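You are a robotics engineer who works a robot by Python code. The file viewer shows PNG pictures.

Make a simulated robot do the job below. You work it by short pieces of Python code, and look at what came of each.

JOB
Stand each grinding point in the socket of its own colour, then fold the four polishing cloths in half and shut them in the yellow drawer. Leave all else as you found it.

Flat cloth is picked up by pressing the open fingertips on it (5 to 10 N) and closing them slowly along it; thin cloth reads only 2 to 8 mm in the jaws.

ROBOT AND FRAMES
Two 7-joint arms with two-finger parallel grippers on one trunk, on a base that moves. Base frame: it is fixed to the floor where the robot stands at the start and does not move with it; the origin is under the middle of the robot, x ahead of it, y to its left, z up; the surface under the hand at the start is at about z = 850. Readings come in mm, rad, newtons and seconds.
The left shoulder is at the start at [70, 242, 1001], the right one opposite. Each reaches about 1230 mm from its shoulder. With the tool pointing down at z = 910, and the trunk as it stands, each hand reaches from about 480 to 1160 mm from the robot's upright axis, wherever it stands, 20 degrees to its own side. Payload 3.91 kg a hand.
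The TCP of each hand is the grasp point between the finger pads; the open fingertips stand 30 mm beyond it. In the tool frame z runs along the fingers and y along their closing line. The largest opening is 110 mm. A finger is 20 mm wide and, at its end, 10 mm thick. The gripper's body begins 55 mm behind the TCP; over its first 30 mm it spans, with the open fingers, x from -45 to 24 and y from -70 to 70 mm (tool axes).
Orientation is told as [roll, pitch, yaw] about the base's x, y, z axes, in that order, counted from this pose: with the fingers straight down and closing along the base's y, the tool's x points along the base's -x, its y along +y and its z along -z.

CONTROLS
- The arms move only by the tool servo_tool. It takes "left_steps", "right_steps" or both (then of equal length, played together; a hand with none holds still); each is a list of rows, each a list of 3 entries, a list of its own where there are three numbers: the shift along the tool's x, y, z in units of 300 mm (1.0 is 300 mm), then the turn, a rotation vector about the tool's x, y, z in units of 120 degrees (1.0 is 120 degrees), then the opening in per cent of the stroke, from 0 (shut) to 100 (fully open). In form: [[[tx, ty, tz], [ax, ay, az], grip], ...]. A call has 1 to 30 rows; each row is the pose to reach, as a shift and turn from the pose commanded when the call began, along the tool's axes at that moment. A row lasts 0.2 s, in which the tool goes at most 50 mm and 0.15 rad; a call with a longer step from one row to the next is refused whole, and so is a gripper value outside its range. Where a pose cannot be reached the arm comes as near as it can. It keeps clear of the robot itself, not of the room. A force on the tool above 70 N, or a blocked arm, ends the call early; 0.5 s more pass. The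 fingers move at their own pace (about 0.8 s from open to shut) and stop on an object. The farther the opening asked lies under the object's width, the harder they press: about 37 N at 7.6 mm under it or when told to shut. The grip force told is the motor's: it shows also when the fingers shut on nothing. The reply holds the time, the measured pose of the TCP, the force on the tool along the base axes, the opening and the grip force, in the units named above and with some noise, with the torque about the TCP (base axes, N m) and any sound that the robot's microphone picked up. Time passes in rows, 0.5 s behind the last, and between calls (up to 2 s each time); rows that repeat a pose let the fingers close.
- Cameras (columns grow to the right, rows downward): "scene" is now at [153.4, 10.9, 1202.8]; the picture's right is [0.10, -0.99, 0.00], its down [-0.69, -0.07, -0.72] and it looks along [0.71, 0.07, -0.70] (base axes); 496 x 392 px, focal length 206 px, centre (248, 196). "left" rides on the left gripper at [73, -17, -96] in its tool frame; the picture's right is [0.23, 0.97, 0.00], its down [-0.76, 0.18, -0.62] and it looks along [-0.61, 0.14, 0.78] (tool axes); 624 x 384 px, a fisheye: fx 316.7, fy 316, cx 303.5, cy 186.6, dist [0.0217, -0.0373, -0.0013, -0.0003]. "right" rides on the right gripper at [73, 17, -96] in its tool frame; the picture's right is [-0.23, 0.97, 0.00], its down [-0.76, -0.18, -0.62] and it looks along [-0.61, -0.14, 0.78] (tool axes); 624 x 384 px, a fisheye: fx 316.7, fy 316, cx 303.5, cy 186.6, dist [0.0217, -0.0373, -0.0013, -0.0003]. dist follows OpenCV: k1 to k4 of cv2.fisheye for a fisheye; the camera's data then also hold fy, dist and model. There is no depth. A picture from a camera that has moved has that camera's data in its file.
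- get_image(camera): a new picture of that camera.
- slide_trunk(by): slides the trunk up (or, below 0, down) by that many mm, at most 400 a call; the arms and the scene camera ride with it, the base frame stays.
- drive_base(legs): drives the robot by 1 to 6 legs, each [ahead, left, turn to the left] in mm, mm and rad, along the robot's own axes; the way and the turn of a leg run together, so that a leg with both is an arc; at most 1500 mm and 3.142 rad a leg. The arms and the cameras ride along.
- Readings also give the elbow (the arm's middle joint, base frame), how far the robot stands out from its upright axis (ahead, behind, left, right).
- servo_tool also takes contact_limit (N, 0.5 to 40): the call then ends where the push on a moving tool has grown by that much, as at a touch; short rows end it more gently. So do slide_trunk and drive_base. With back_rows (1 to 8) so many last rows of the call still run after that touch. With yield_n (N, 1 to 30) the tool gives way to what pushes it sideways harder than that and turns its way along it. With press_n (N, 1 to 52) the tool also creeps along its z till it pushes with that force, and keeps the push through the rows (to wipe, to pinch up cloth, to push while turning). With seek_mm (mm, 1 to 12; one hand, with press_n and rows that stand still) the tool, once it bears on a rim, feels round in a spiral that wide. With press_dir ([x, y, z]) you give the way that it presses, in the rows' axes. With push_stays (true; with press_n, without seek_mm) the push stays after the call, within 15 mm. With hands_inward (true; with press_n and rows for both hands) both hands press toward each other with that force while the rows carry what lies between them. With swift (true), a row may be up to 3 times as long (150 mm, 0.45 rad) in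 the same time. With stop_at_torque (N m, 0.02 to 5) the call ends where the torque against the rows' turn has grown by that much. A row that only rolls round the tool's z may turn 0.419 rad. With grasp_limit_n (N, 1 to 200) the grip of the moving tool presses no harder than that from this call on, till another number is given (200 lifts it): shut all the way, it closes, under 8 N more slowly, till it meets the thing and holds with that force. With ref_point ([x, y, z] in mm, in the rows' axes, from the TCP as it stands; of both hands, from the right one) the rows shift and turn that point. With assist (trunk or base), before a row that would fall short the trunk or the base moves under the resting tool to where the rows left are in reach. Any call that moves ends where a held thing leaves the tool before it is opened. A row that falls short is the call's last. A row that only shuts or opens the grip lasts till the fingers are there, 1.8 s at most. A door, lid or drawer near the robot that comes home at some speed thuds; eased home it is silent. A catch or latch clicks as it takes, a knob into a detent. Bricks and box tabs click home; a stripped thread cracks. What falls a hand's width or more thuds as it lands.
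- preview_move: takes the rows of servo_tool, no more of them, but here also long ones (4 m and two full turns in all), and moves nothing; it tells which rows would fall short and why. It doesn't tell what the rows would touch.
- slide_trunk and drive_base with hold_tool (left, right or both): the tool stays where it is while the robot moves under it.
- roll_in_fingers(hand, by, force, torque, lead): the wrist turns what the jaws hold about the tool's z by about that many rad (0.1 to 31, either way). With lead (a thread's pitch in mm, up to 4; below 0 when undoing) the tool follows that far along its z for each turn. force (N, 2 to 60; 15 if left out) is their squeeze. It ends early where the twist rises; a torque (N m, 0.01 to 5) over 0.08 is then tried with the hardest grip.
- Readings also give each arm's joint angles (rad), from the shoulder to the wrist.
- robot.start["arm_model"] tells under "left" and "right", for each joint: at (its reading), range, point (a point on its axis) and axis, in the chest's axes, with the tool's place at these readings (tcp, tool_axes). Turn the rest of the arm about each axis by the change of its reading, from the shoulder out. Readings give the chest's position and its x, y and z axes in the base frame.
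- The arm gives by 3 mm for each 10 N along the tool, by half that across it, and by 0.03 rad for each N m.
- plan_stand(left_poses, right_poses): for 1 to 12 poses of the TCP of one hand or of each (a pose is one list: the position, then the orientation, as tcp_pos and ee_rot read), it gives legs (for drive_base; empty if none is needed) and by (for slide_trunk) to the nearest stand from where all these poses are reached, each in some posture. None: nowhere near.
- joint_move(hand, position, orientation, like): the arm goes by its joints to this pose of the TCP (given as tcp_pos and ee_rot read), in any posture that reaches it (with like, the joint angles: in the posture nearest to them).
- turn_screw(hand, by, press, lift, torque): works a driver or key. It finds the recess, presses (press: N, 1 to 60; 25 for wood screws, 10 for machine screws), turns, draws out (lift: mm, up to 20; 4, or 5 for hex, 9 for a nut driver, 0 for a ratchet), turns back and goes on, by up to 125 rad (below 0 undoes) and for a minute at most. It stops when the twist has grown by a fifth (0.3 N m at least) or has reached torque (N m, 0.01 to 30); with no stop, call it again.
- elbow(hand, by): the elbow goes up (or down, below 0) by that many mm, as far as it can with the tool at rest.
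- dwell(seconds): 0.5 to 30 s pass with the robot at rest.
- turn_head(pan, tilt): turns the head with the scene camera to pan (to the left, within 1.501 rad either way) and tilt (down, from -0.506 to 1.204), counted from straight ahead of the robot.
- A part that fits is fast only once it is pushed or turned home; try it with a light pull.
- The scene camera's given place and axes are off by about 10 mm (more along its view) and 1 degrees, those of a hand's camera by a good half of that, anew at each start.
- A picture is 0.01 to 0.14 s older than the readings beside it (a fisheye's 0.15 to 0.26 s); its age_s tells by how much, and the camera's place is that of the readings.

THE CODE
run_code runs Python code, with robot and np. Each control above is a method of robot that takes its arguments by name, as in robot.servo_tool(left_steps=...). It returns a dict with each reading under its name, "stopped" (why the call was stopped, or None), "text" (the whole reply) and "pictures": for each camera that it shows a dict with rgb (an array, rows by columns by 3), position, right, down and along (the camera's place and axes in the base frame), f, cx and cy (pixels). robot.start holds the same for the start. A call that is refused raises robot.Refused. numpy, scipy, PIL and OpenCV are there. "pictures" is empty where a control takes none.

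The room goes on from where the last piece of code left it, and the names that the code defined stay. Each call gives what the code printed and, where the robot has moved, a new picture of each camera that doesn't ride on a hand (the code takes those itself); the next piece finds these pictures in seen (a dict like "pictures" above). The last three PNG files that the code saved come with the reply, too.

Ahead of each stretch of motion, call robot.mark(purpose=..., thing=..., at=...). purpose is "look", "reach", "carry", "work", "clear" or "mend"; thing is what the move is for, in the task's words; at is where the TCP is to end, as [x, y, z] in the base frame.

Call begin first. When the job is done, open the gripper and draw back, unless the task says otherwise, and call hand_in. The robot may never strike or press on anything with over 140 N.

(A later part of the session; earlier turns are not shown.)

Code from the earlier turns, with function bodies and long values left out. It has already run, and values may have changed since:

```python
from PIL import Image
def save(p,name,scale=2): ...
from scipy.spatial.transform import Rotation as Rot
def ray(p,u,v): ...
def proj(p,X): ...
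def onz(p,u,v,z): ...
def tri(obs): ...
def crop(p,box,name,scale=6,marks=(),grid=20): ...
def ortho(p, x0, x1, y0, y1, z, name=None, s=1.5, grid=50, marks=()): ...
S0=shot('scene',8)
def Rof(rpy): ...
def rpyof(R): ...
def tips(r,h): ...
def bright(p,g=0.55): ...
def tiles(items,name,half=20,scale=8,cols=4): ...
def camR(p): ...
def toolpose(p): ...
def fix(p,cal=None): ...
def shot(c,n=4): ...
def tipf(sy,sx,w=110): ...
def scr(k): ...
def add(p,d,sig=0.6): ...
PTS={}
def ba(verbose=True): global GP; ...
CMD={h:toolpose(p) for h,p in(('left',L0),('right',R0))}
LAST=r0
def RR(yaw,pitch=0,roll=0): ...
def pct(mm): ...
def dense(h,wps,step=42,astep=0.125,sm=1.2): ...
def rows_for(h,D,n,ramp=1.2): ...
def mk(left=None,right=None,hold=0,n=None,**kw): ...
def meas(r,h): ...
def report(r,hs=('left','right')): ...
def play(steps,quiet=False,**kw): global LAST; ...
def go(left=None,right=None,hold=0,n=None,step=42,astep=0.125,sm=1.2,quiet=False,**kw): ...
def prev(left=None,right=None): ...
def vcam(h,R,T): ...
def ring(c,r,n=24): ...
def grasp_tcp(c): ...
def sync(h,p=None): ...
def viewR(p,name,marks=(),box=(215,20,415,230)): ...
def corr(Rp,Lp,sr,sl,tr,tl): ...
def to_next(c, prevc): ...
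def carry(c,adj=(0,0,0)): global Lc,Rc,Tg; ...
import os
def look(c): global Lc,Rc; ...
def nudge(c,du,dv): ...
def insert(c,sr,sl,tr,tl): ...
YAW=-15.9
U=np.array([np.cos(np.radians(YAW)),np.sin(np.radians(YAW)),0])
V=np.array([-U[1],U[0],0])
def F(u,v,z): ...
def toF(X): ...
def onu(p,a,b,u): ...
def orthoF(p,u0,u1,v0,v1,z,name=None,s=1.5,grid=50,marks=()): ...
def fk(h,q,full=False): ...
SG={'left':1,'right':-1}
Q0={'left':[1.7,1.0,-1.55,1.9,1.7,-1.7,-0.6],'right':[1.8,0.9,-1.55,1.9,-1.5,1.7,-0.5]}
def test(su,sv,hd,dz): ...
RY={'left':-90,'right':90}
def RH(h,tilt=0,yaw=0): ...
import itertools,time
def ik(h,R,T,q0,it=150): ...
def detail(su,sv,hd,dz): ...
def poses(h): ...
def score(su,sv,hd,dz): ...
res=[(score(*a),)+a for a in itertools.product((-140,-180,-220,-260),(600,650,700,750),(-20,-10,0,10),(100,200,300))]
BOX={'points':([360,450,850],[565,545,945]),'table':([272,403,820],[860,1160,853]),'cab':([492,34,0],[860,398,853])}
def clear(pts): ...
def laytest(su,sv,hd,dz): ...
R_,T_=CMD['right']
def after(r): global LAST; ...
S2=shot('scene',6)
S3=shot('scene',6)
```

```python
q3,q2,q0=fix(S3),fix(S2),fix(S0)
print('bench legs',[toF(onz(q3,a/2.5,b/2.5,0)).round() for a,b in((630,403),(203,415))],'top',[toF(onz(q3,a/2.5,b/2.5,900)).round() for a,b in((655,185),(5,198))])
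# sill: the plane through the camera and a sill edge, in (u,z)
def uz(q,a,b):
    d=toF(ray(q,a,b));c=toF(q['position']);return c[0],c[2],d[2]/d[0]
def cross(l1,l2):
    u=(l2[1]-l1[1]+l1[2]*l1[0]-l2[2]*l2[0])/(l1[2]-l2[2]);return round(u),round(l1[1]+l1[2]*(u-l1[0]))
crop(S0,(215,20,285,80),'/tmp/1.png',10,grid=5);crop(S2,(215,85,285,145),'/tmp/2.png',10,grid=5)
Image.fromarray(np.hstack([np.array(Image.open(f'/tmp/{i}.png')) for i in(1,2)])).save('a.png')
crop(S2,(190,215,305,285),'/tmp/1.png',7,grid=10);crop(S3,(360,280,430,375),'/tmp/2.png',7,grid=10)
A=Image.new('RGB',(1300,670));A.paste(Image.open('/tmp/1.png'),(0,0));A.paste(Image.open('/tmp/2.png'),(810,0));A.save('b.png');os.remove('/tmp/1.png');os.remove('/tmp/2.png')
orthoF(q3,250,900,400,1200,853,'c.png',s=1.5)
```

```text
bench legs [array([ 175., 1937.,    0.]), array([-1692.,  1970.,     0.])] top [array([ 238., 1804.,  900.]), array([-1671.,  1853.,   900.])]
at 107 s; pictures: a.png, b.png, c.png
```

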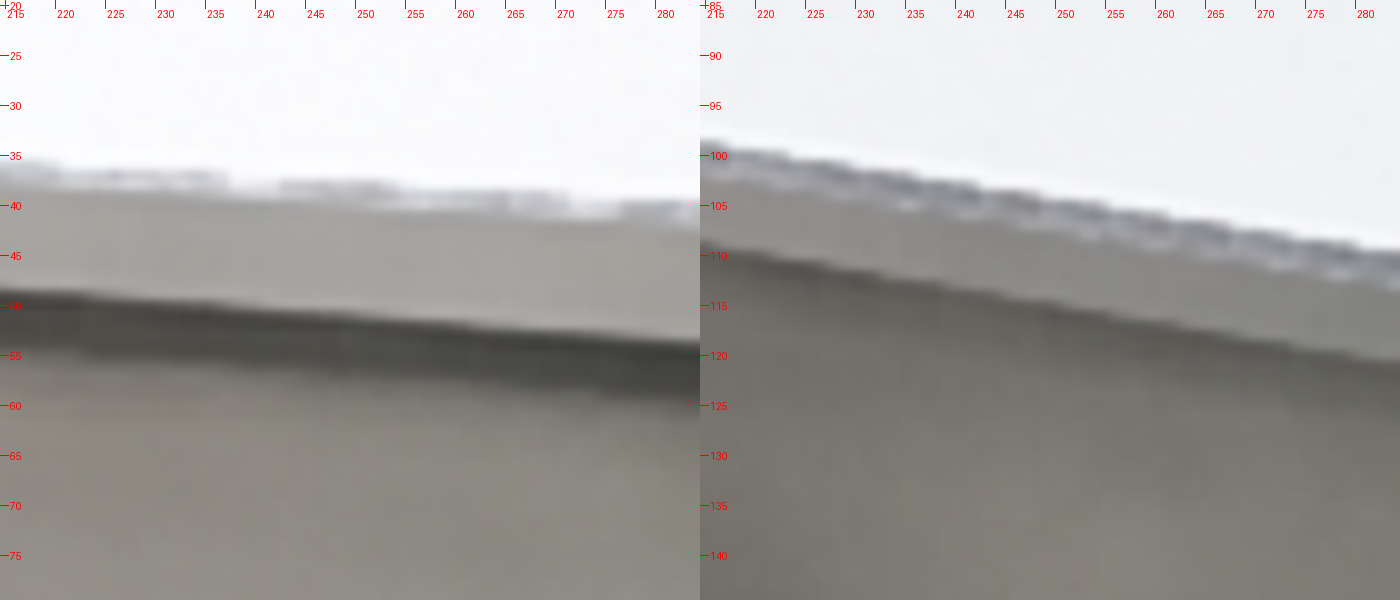

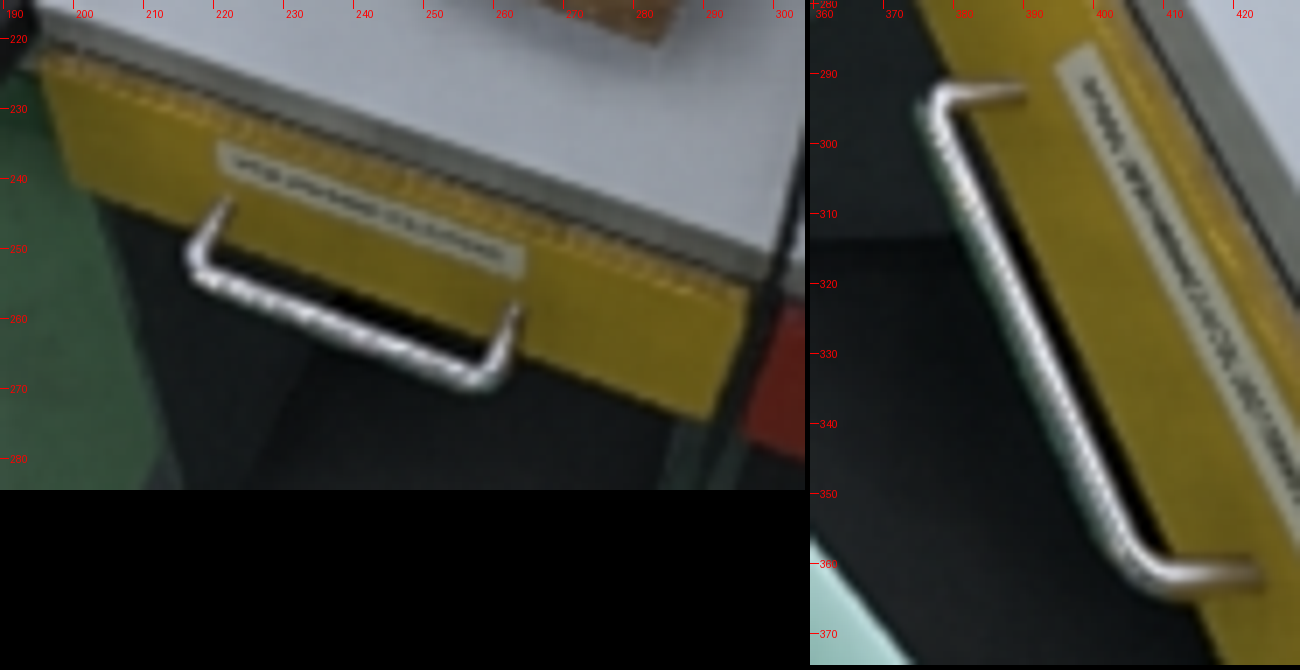

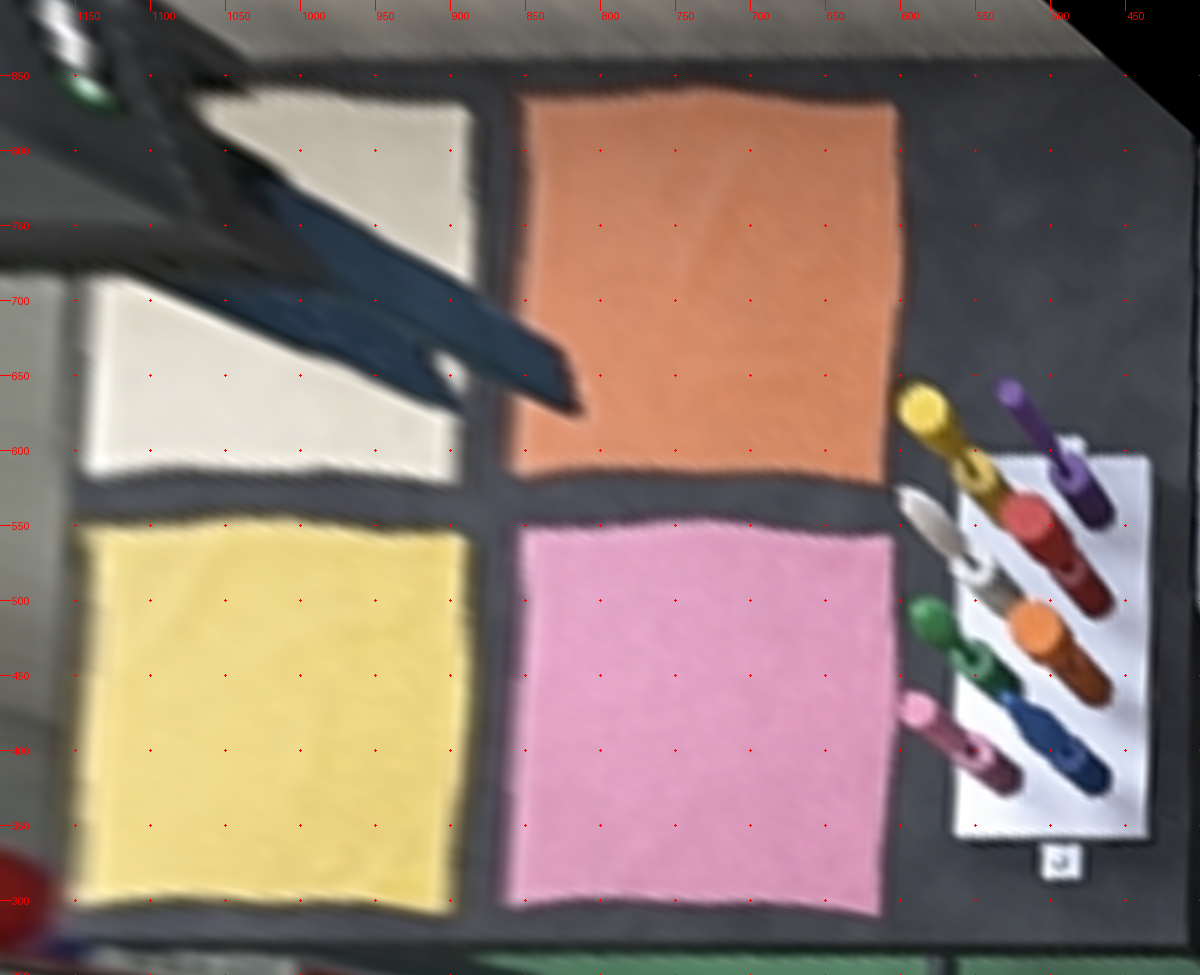

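```python
print('sill bottom front',cross(uz(q0,250,51),uz(q2,250,115)),'top front',cross(uz(q0,250,40),uz(q2,250,107.3)))
for n,ob in dict(postL=((213.7,206.3),(222,243.3),(389.5,292.6)),postR=((265.3,222.5),(263.6,258.3),(423,361.6))).items():
    X,e=tri([(q0,*ob[0]),(q2,*ob[1]),(q3,*ob[2])]);print(n,toF(X).round(1),e)
print('bar',cross(uz(q0,236,225.3),uz(q2,238,262)),cross(uz(q0,236,225.3),uz(q3,390.3,329)))
for z in(745,750,755):print(z,[toF(onz(q,*uv,z)).round() for q,uv in((q0,(236,225.3)),(q2,(238,262)),(q3,(390.3,329)))])
def drive_to(su,sv,hd=0,**kw):
    x,y,th=LAST['robot x, y, heading'];d=F(su,sv,0)[:2]-[x,y];dt=np.radians(YAW+hd)-th
    a=th+dt/2;k=1 if abs(dt)<1e-3 else (dt/2)/np.sin(dt/2)
    leg=[float(k*(d[0]*np.cos(a)+d[1]*np.sin(a))),float(k*(-d[0]*np.sin(a)+d[1]*np.cos(a))),float(dt)];print('leg',np.round(leg,3))
    after(robot.drive_base(legs=[leg],**kw))
robot.mark(purpose='reach',thing='yellow drawer',at=F(425,217,762).tolist())
drive_to(-320,430)
after(robot.turn_head(pan=0.1,tilt=0.72))
S4=shot('scene',6);save(S4,'a.png',2.5)
```

```text
sill bottom front (852, 1068) top front (857, 1095)
postL [480.2 298.4 750.6] [array([ 0.3, -0.3]), array([-0.,  0.]), array([-0.5, -0.1])]
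postR [482.6 138.7 745.3] [array([ 0.3, -0.4]), array([0.2, 0.1]), array([-0.7, -0.5])]
bar (426, 770) (416, 785)
745 [array([443., 211., 745.]), array([438., 216., 745.]), array([439., 209., 745.])]
750 [array([440., 209., 750.]), array([435., 215., 750.]), array([436., 208., 750.])]
755 [array([436., 207., 755.]), array([433., 214., 755.]), array([434., 207., 755.])]
leg [-258.227  468.968   -0.271]
t 111.7 stopped: None
  left [558.2, 831.6, 1176.3] [   0.   -45.2 -123.5] F [0.7, -0.1, 1.3] w 110.0 gf 0.0
  right [390.4, 746.6, 1130.4] [  0.4 -20.3 -34. ] F [0.1, 0.1, 0.0] w 35.8 gf 0.1
[-194.2, 490.4, -0.268] [-321.  418.    0.] [-647.0, 293.0] [740.0, 270.0, 860.0, 320.0]
t 113.4 stopped: None
  left [558.3, 831.4, 1176.3] [   0.   -45.2 -123.5] F [0.5, -0.4, 1.5] w 110.0 gf 0.2
  right [390.5, 746.3, 1130.4] [  0.4 -20.3 -34. ] F [0.1, -0.1, 0.1] w 35.8 gf 0.1
[-194.2, 490.1, -0.268] [-321.  418.    0.] [-647.0, 293.0] [740.0, 270.0, 860.0, 320.0]
at 113 s; pictures: scene, a.png
```

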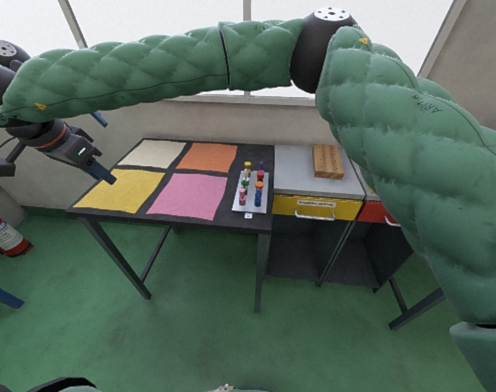

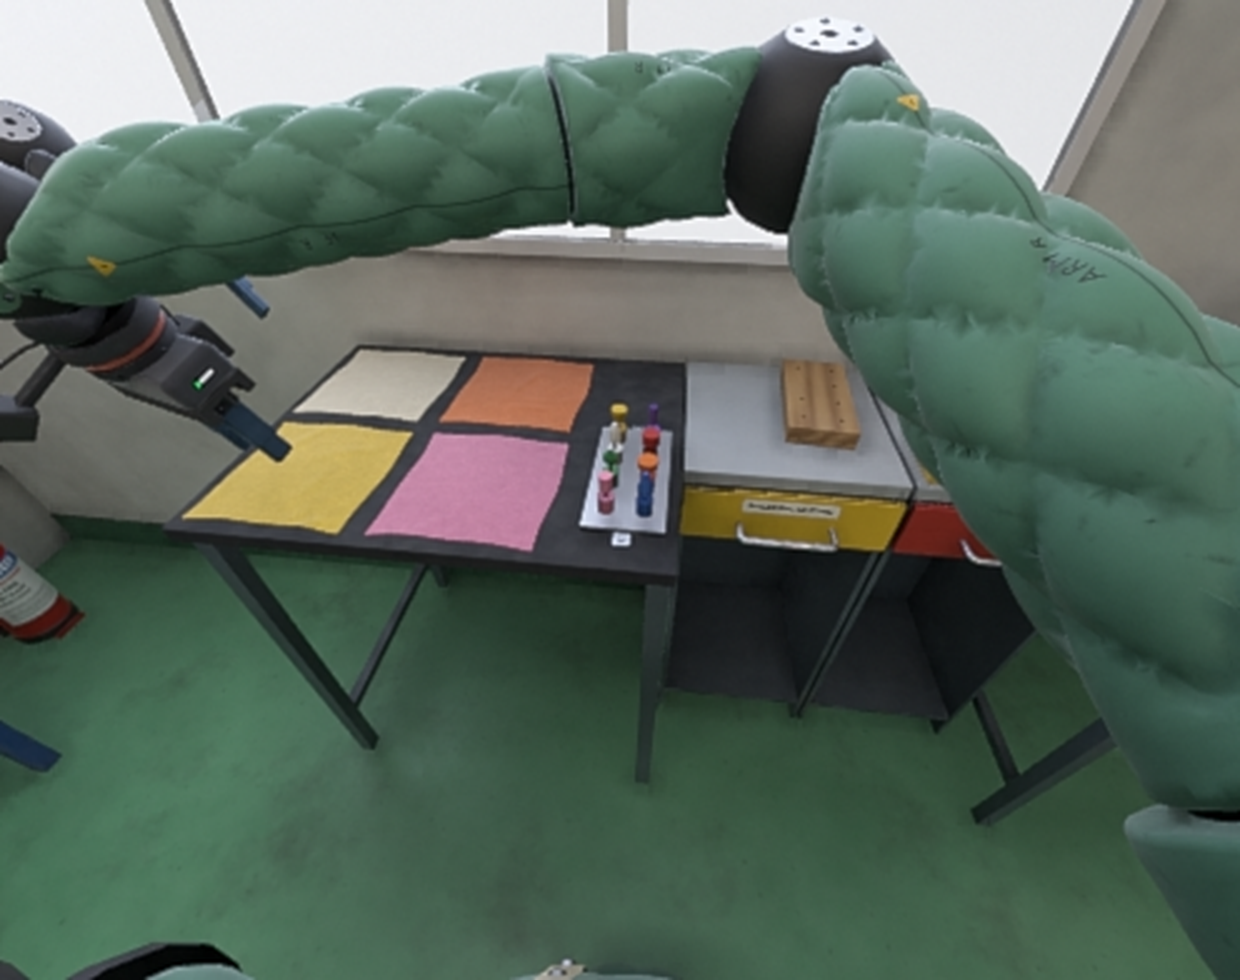

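```python
orthoF(fix(S4),250,900,0,1200,853,'c.png',s=1.1,marks=[toF(PTS['pinkc']),toF(PTS['orangec']),(492,398),(492,34)])
Rh=RH('right',28);bar=F(438,217,748);Th=bar-15*Rh[:,2];Tpre=Th-55*Rh[:,2]
Rw=[(F(270,480,1090),RR(YAW-55,-12),pct(32)),(F(340,260,960),RH('right',20)),(Tpre,Rh,None,32)]
Lw=[(F(425,816,1000),RH('left'),pct(56))]
prev(left=[Lw[0]]*3,right=Rw)
st=mk(Lw,Rw);print(len(st['left_steps']));print(robot.preview_move(**st)['text'])
```

```text
every row is in reach
22
every row is in reach
at 113 s; pictures: scene, c.png
```

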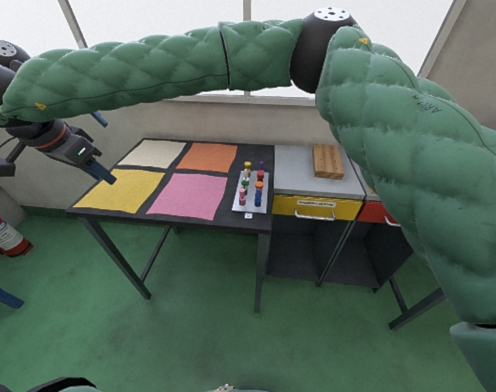

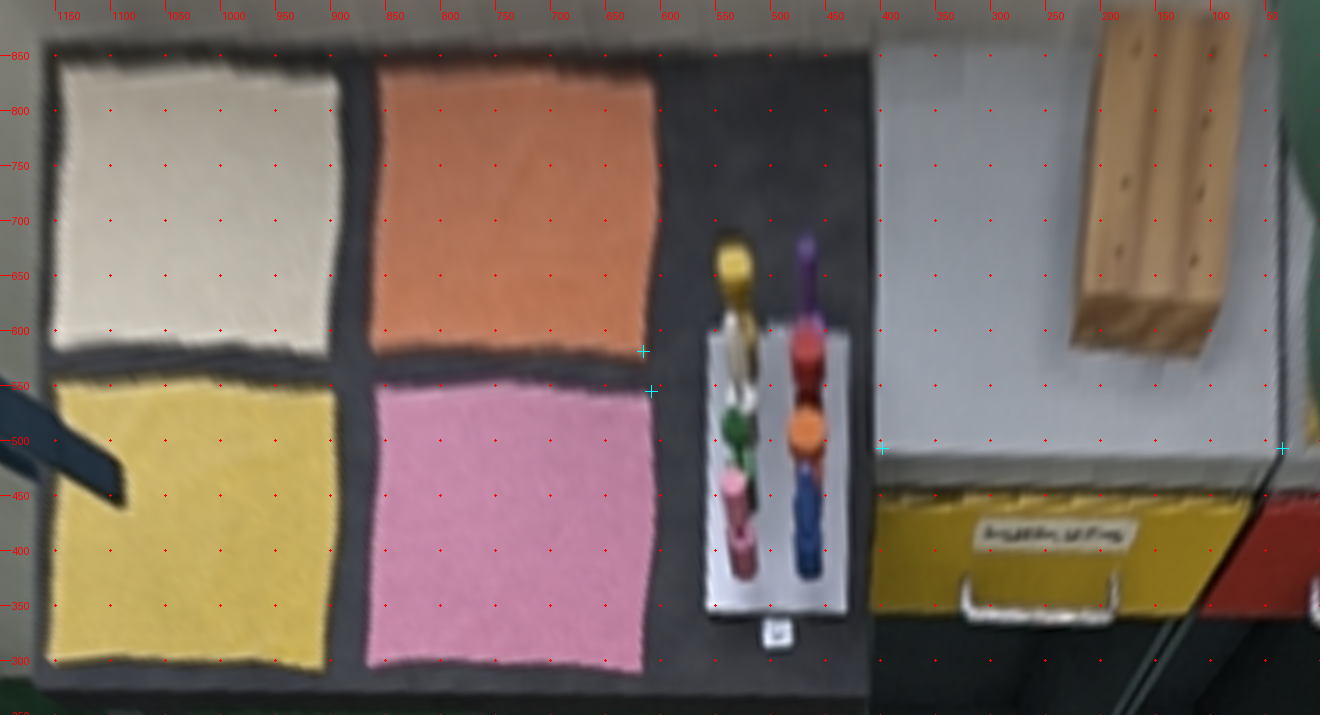

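```python
robot.mark(purpose='reach',thing='yellow drawer',at=Tpre.tolist())
play(st)
print(toF(LAST['left_elbow']),toF(LAST['right_elbow']),LAST['left_joint angles'],LAST['right_joint angles'])
R6=shot('right');L6=shot('left')
mk_=np.array([F(438,v,748) for v in range(150,290,20)]+[F(481,v,z) for v in(138,298) for z in(748,)]+[F(492,v,852) for v in(34,100,200)]+[F(481,37,817)])
crop(bright(R6,.8),(0,0,624,300),'a.png',2,marks=proj(fix(R6),mk_),grid=50)
save(L6,'b.png')
```

```text
t 118.3 stopped: None
  left [631.6, 668.5, 1000.1] [  -0.2    0.1 -106. ] F [-0.1, 0.0, 0.3] w 56.0 gf 0.1
  right [449.3, 97.3, 809.2] [  28.     0.  -105.9] F [0.4, 0.3, 0.4] w 31.9 gf 0.1
  > left joints allow a turn about the tool's z of: [2.094, -3.84]
  > right joints allow a turn about the tool's z of: [4.014, -3.142]
[  23.97007702 1127.7115923  1215.        ] [ 111.49997247 -219.86531363 1133.        ] [1.627, 1.093, -1.649, 1.852, 1.583, -1.534, -0.822] [1.407, 0.895, -1.826, 2.058, -2.361, 1.155, -0.169]
at 118 s; pictures: scene, a.png, b.png
```

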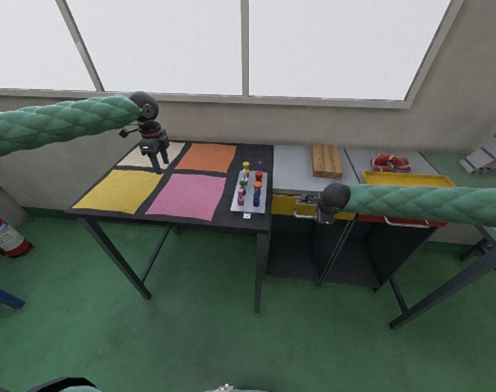

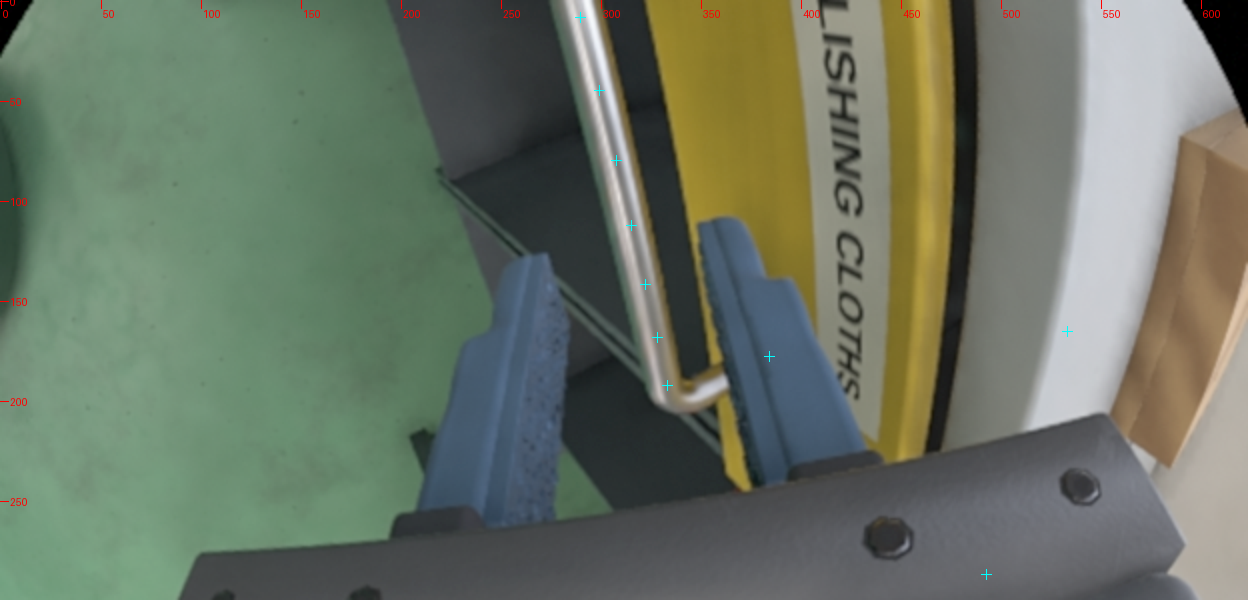

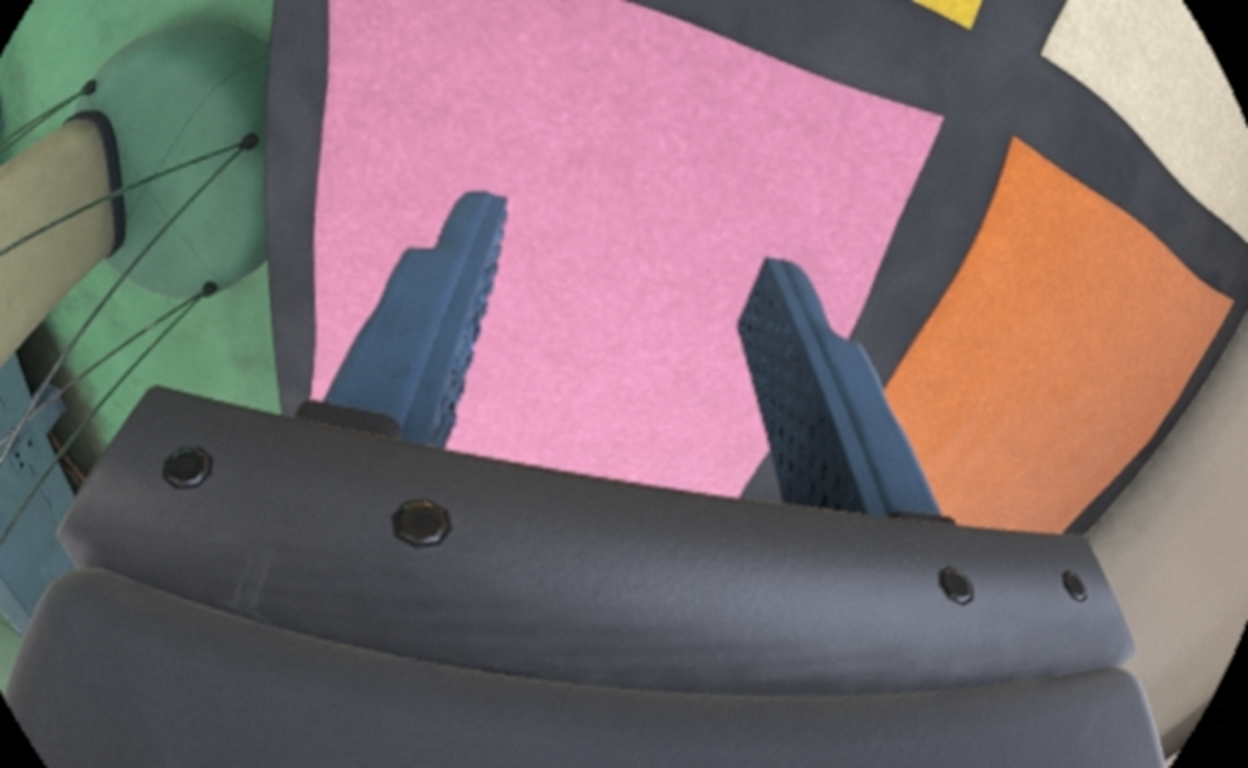

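```python
robot.mark(purpose='reach',thing='yellow drawer',at=Th.tolist())
go(right=[(Th,Rh,None,22)])
go(right=[(Th,Rh,0)],n=1,grasp_limit_n=25)
print(robot.preview_move(**mk(right=[(Th-300*U,Rh)]))['text'])
R7=shot('right');crop(bright(R7,.8),(100,0,524,300),'a.png',2,grid=50)
```

```text
t 119.5 stopped: None
  right [473.9, 90.4, 761.4] [  28.    -0.1 -105.9] F [0.4, 0.1, 0.1] w 31.9 gf 0.0
  > right joints allow a turn about the tool's z of: [4.014, -3.316]
t 120.9 stopped: None
  right [474.2, 90.4, 761.8] [  27.9   -0.2 -106. ] F [0.2, -1.0, 1.3] w 11.9 gf 23.6
  > right joints allow a turn about the tool's z of: [4.014, -3.316]
every row is in reach
at 121 s; pictures: scene, a.png
```

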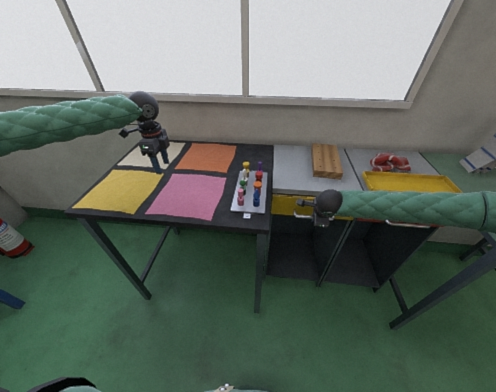

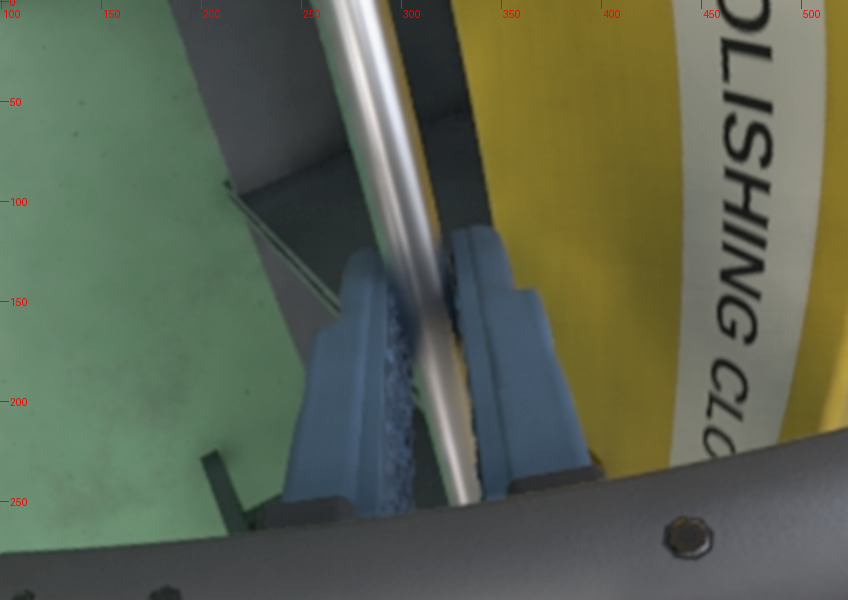

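```python
robot.mark(purpose='work',thing='yellow drawer',at=(Th-280*U).tolist())
r=go(right=[(Th-280*U,Rh)],step=12,contact_limit=22)
print(toF(r['right_tcp_pos']).round(1),'out',((Th-np.array(r['right_tcp_pos']))@U).round(1))
R8=shot('right');S5=shot('scene',6);save(R8,'a.png');crop(S5,(240,150,400,290),'b.png',7,grid=10)
```

```text
t 132.5 stopped: None
  right [206.4, 169.2, 761.8] [  28.3    0.1 -105.9] F [6.9, 8.6, 0.8] w 11.9 gf 23.3
  > right joints allow a turn about the tool's z of: [3.491, -3.491]
[152.1 219.3 761.8] out 278.8
at 133 s; pictures: scene, a.png, b.png
```

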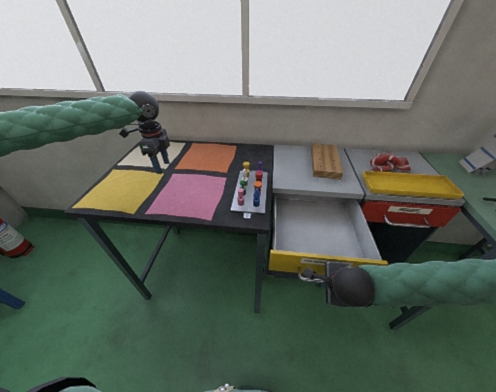

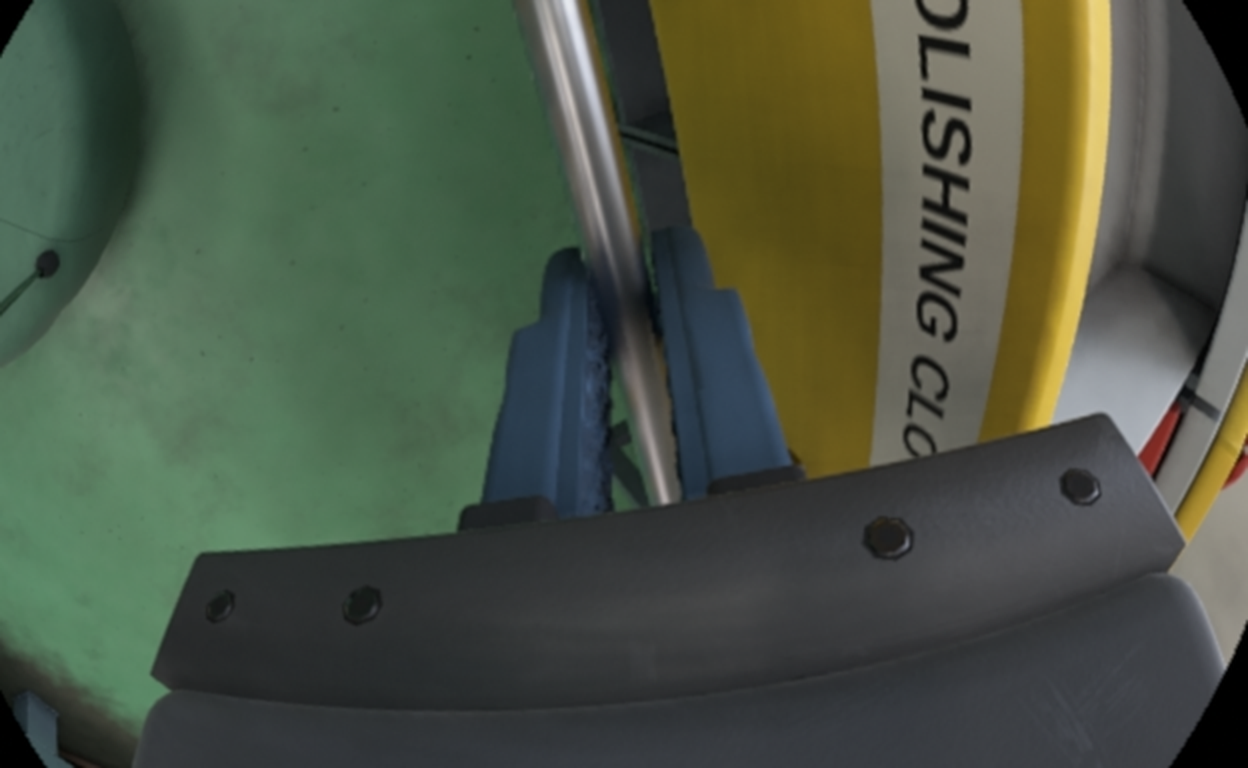

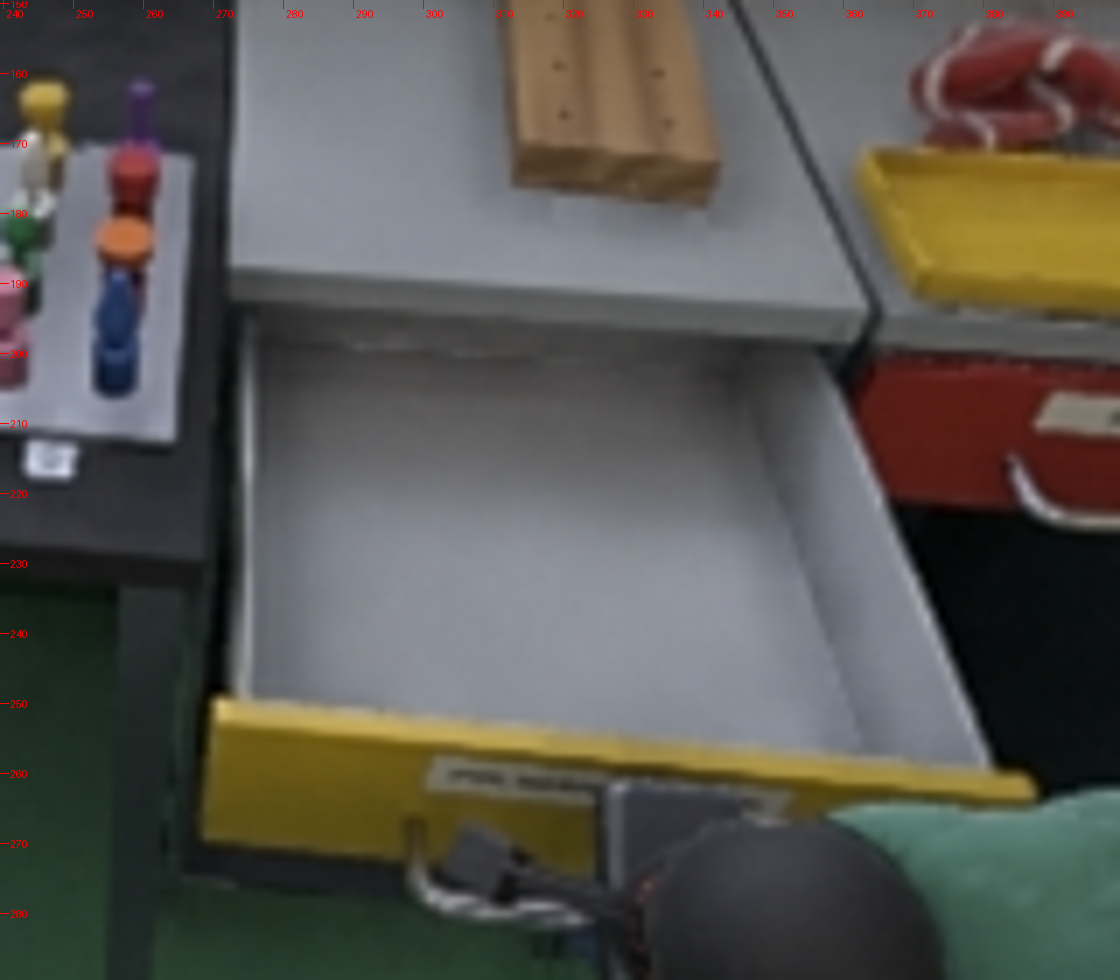

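```python
q=fix(S5)
def onv(p,a,b,v):
    d=ray(p,a,b);return p['position']+d*(v-p['position']@V)/(d@V)
for z in(790,800,810,820): print(z,[toF(onz(q,*uv,z)).round().tolist() for uv in((275.8,200),(275.5,249),(356,200),(380,258),(271,249.5),(386,260.5))])
for z in(710,720,730): print(z,[toF(onz(q,*uv,z)).round().tolist() for uv in((344,203),(362.5,255),(277,198.5))])
X,e=tri([(q,344,203),(fix(R8),570,134)]);print(toF(X).round(),e)
```

```text
790 [[482.0, 384.0, 790.0], [235.0, 384.0, 790.0], [516.0, 40.0, 790.0], [235.0, 39.0, 790.0], [231.0, 399.0, 790.0], [228.0, 23.0, 790.0]]
800 [[471.0, 385.0, 800.0], [228.0, 385.0, 800.0], [505.0, 46.0, 800.0], [229.0, 45.0, 800.0], [225.0, 400.0, 800.0], [221.0, 29.0, 800.0]]
810 [[461.0, 386.0, 810.0], [222.0, 386.0, 810.0], [494.0, 53.0, 810.0], [222.0, 52.0, 810.0], [218.0, 401.0, 810.0], [215.0, 36.0, 810.0]]
820 [[450.0, 387.0, 820.0], [215.0, 386.0, 820.0], [482.0, 59.0, 820.0], [215.0, 58.0, 820.0], [212.0, 401.0, 820.0], [208.0, 43.0, 820.0]]
710 [[578.0, 52.0, 710.0], [295.0, 49.0, 710.0], [578.0, 372.0, 710.0]]
720 [[568.0, 57.0, 720.0], [288.0, 55.0, 720.0], [568.0, 373.0, 720.0]]
730 [[557.0, 63.0, 730.0], [282.0, 60.0, 730.0], [557.0, 374.0, 730.0]]
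[541.  70. 744.] [array([0.3, 0.1]), array([ 0.3, -0.7])]
at 133 s; pictures: none, as the robot has not moved
```

```python
CL=dict(pink=(423.5,733),orange=(711,731),yellow=(425,1021),white=(710,1019))
HS=85;OPEN=56
sync('right',R8);R_,T_=CMD['right']
robot.mark(purpose='clear',thing='yellow drawer',at=(T_-60*R_[:,2]).tolist())
go(right=[(T_,R_,pct(32))],n=1,grasp_limit_n=200)
u,v=CL['pink']
Rw=[(T_-50*R_[:,2],R_,None,28),(F(170,290,950),RH('right',18)),(F(300,470,1030),RH('right',6),pct(OPEN)),(F(u,v-HS,1000),RH('right')),(F(u,v-HS,930),RH('right'),None,30)]
Tl=CMD['left'][1]
Lw=[(F(u,v+HS,930),RH('left'),pct(OPEN))]
st=mk(Lw,Rw);print(len(st['left_steps']));print(robot.preview_move(**st)['text'])
```

```text
t 133.9 stopped: None
  right [206.5, 170.0, 761.9] [  28.2    0.1 -105.8] F [0.2, -0.2, 0.0] w 31.9 gf 0.2
  > right joints allow a turn about the tool's z of: [3.491, -3.491]
21
right hand would fall short: row 2, 3, 4, 5, 6, 7, 8 (row 2: joint 4 at its end (1 is at the shoulder); short by 16.0 mm and 0.0 rad; another posture of the arm reaches the last pose; with assist the robot looks for a place from which the rows are in reach)
at 134 s; pictures: scene
```

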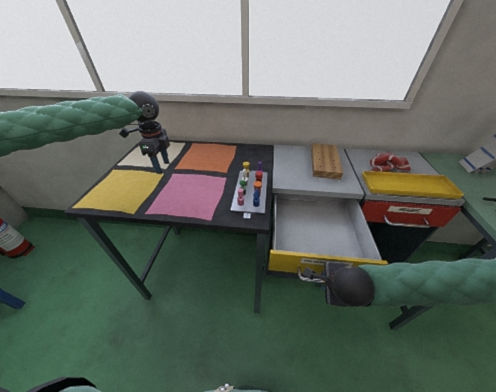

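```python
tip=T_+30*R_[:,2]
def attip(h,X,tilt,*a):
    R=RH(h,tilt);return (np.array(X)-30*R[:,2],R)+a
Rw=[attip('right',tip-26*R_[:,2],18,None,22),attip('right',F(165,225,840),4),(F(240,330,985),RH('right'),pct(OPEN)),(F(330,500,1030),RH('right')),(F(u,v-HS,1005),RH('right')),(F(u,v-HS,930),RH('right'),None,30)]
st=mk(Lw,Rw);print(len(st['left_steps']));t=robot.preview_move(**st)['text'];print(t)
if t.startswith('every row'):
    robot.mark(purpose='reach',thing='pink polishing cloth',at=F(u,v-HS,930).tolist())
    play(st);print(toF(LAST['left_tcp_pos']).round(1),toF(LAST['right_tcp_pos']).round(1),toF(LAST['left_elbow']),toF(LAST['right_elbow']))
    R9=shot('right');L9=shot('left');S6=shot('scene')
    a=orthoF(fix(R9),270,580,570,900,853,'/tmp/1.png',s=2);b=orthoF(fix(L9),270,580,570,900,853,'/tmp/2.png',s=2)
    def join(name,k=2):
        ims=[Image.open(f'/tmp/{i}.png') for i in range(1,k+1)];A=Image.new('RGB',(sum(i.width for i in ims),max(i.height for i in ims)));x=0
        for i in ims:A.paste(i,(x,0));x+=i.width
        for i in range(1,k+1):os.remove(f'/tmp/{i}.png')
        A.save(name)
    join('a.png');crop(S6,(100,90,300,240),'b.png',5)
```

```text
21
every row is in reach
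t 138.7 stopped: None
  left [630.6, 671.6, 929.8] [  -0.2    0.  -106. ] F [0.0, 0.1, 0.4] w 56.0 gf 0.0
  right [584.1, 506.0, 928.0] [  -0.1   -0.2 -105.9] F [0.2, -0.1, 0.1] w 55.8 gf 0.1
  > left joints allow a turn about the tool's z of: [2.094, -3.84]
  > right joints allow a turn about the tool's z of: [3.142, -2.793]
[422.5 818.7 929.8] [423.1 646.7 928. ] [  26.16751886 1127.29776943 1190.        ] [ 290.3694608   159.65768454 1179.        ]
at 139 s; pictures: scene, a.png, b.png
```

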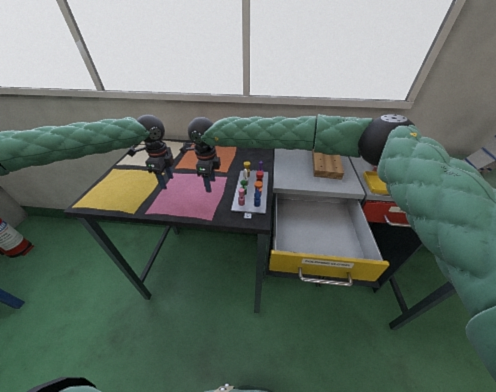

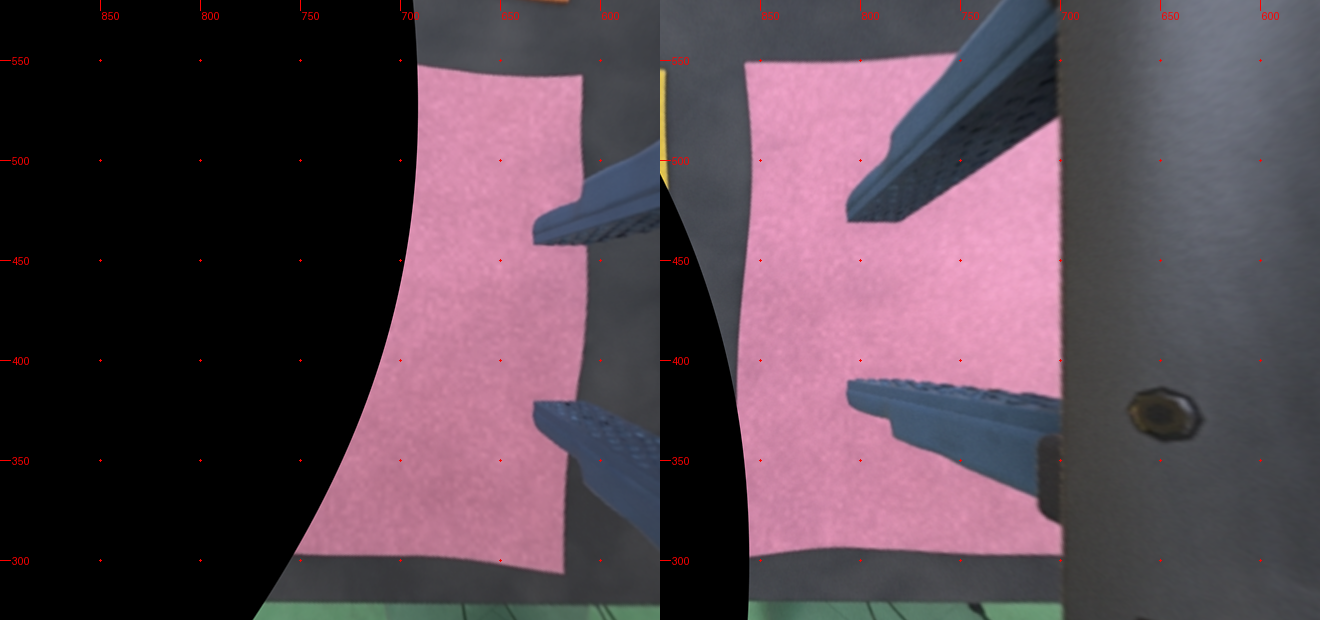

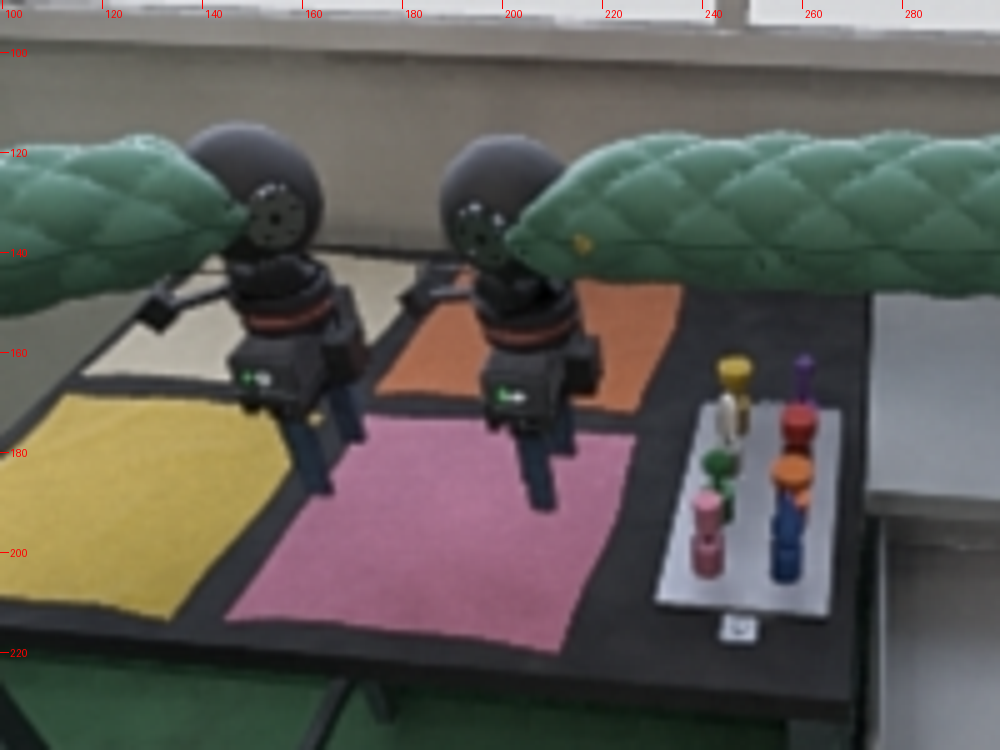

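```python
def both(fl,fr,**kw): return go(left=fl,right=fr,**kw)
def pinch(c,ul,ur,v,z=886,press=7,seq=(56,56,56,56,49,42,35,28,21,14,0,0)):
    sync('left');sync('right')
    robot.mark(purpose='reach',thing=c+' polishing cloth',at=F(ur,v-HS,882).tolist())
    both([(F(ul,v+HS,z),RH('left'))],[(F(ur,v-HS,z),RH('right'))],step=16,quiet=True)
    robot.mark(purpose='work',thing=c+' polishing cloth',at=F(ur,v-HS,882).tolist())
    rows=[[[0,0,0],[0,0,0],pct(w)] for w in seq]
    return play(dict(left_steps=rows,right_steps=rows),press_n=press,grasp_limit_n=200)
r=pinch('pink',426,421,733)
Ra=shot('right');La=shot('left');save(Ra,'a.png');save(La,'b.png');crop(shot('scene'),(100,120,280,240),'c.png',5)
```

```text
t 149.0 stopped: None
  left [634.6, 669.3, 882.0] [   0.3   -0.1 -105.7] F [-1.3, -0.5, 6.5] w 3.4 gf 4.6
  right [582.6, 507.9, 881.3] [   0.2    0.3 -105.9] F [-0.6, 0.1, 6.0] w 3.4 gf 4.3
  > left joints allow a turn about the tool's z of: [2.094, -3.84]
  > right joints allow a turn about the tool's z of: [3.142, -2.793]
at 149 s; pictures: scene, a.png, b.png, c.png
```

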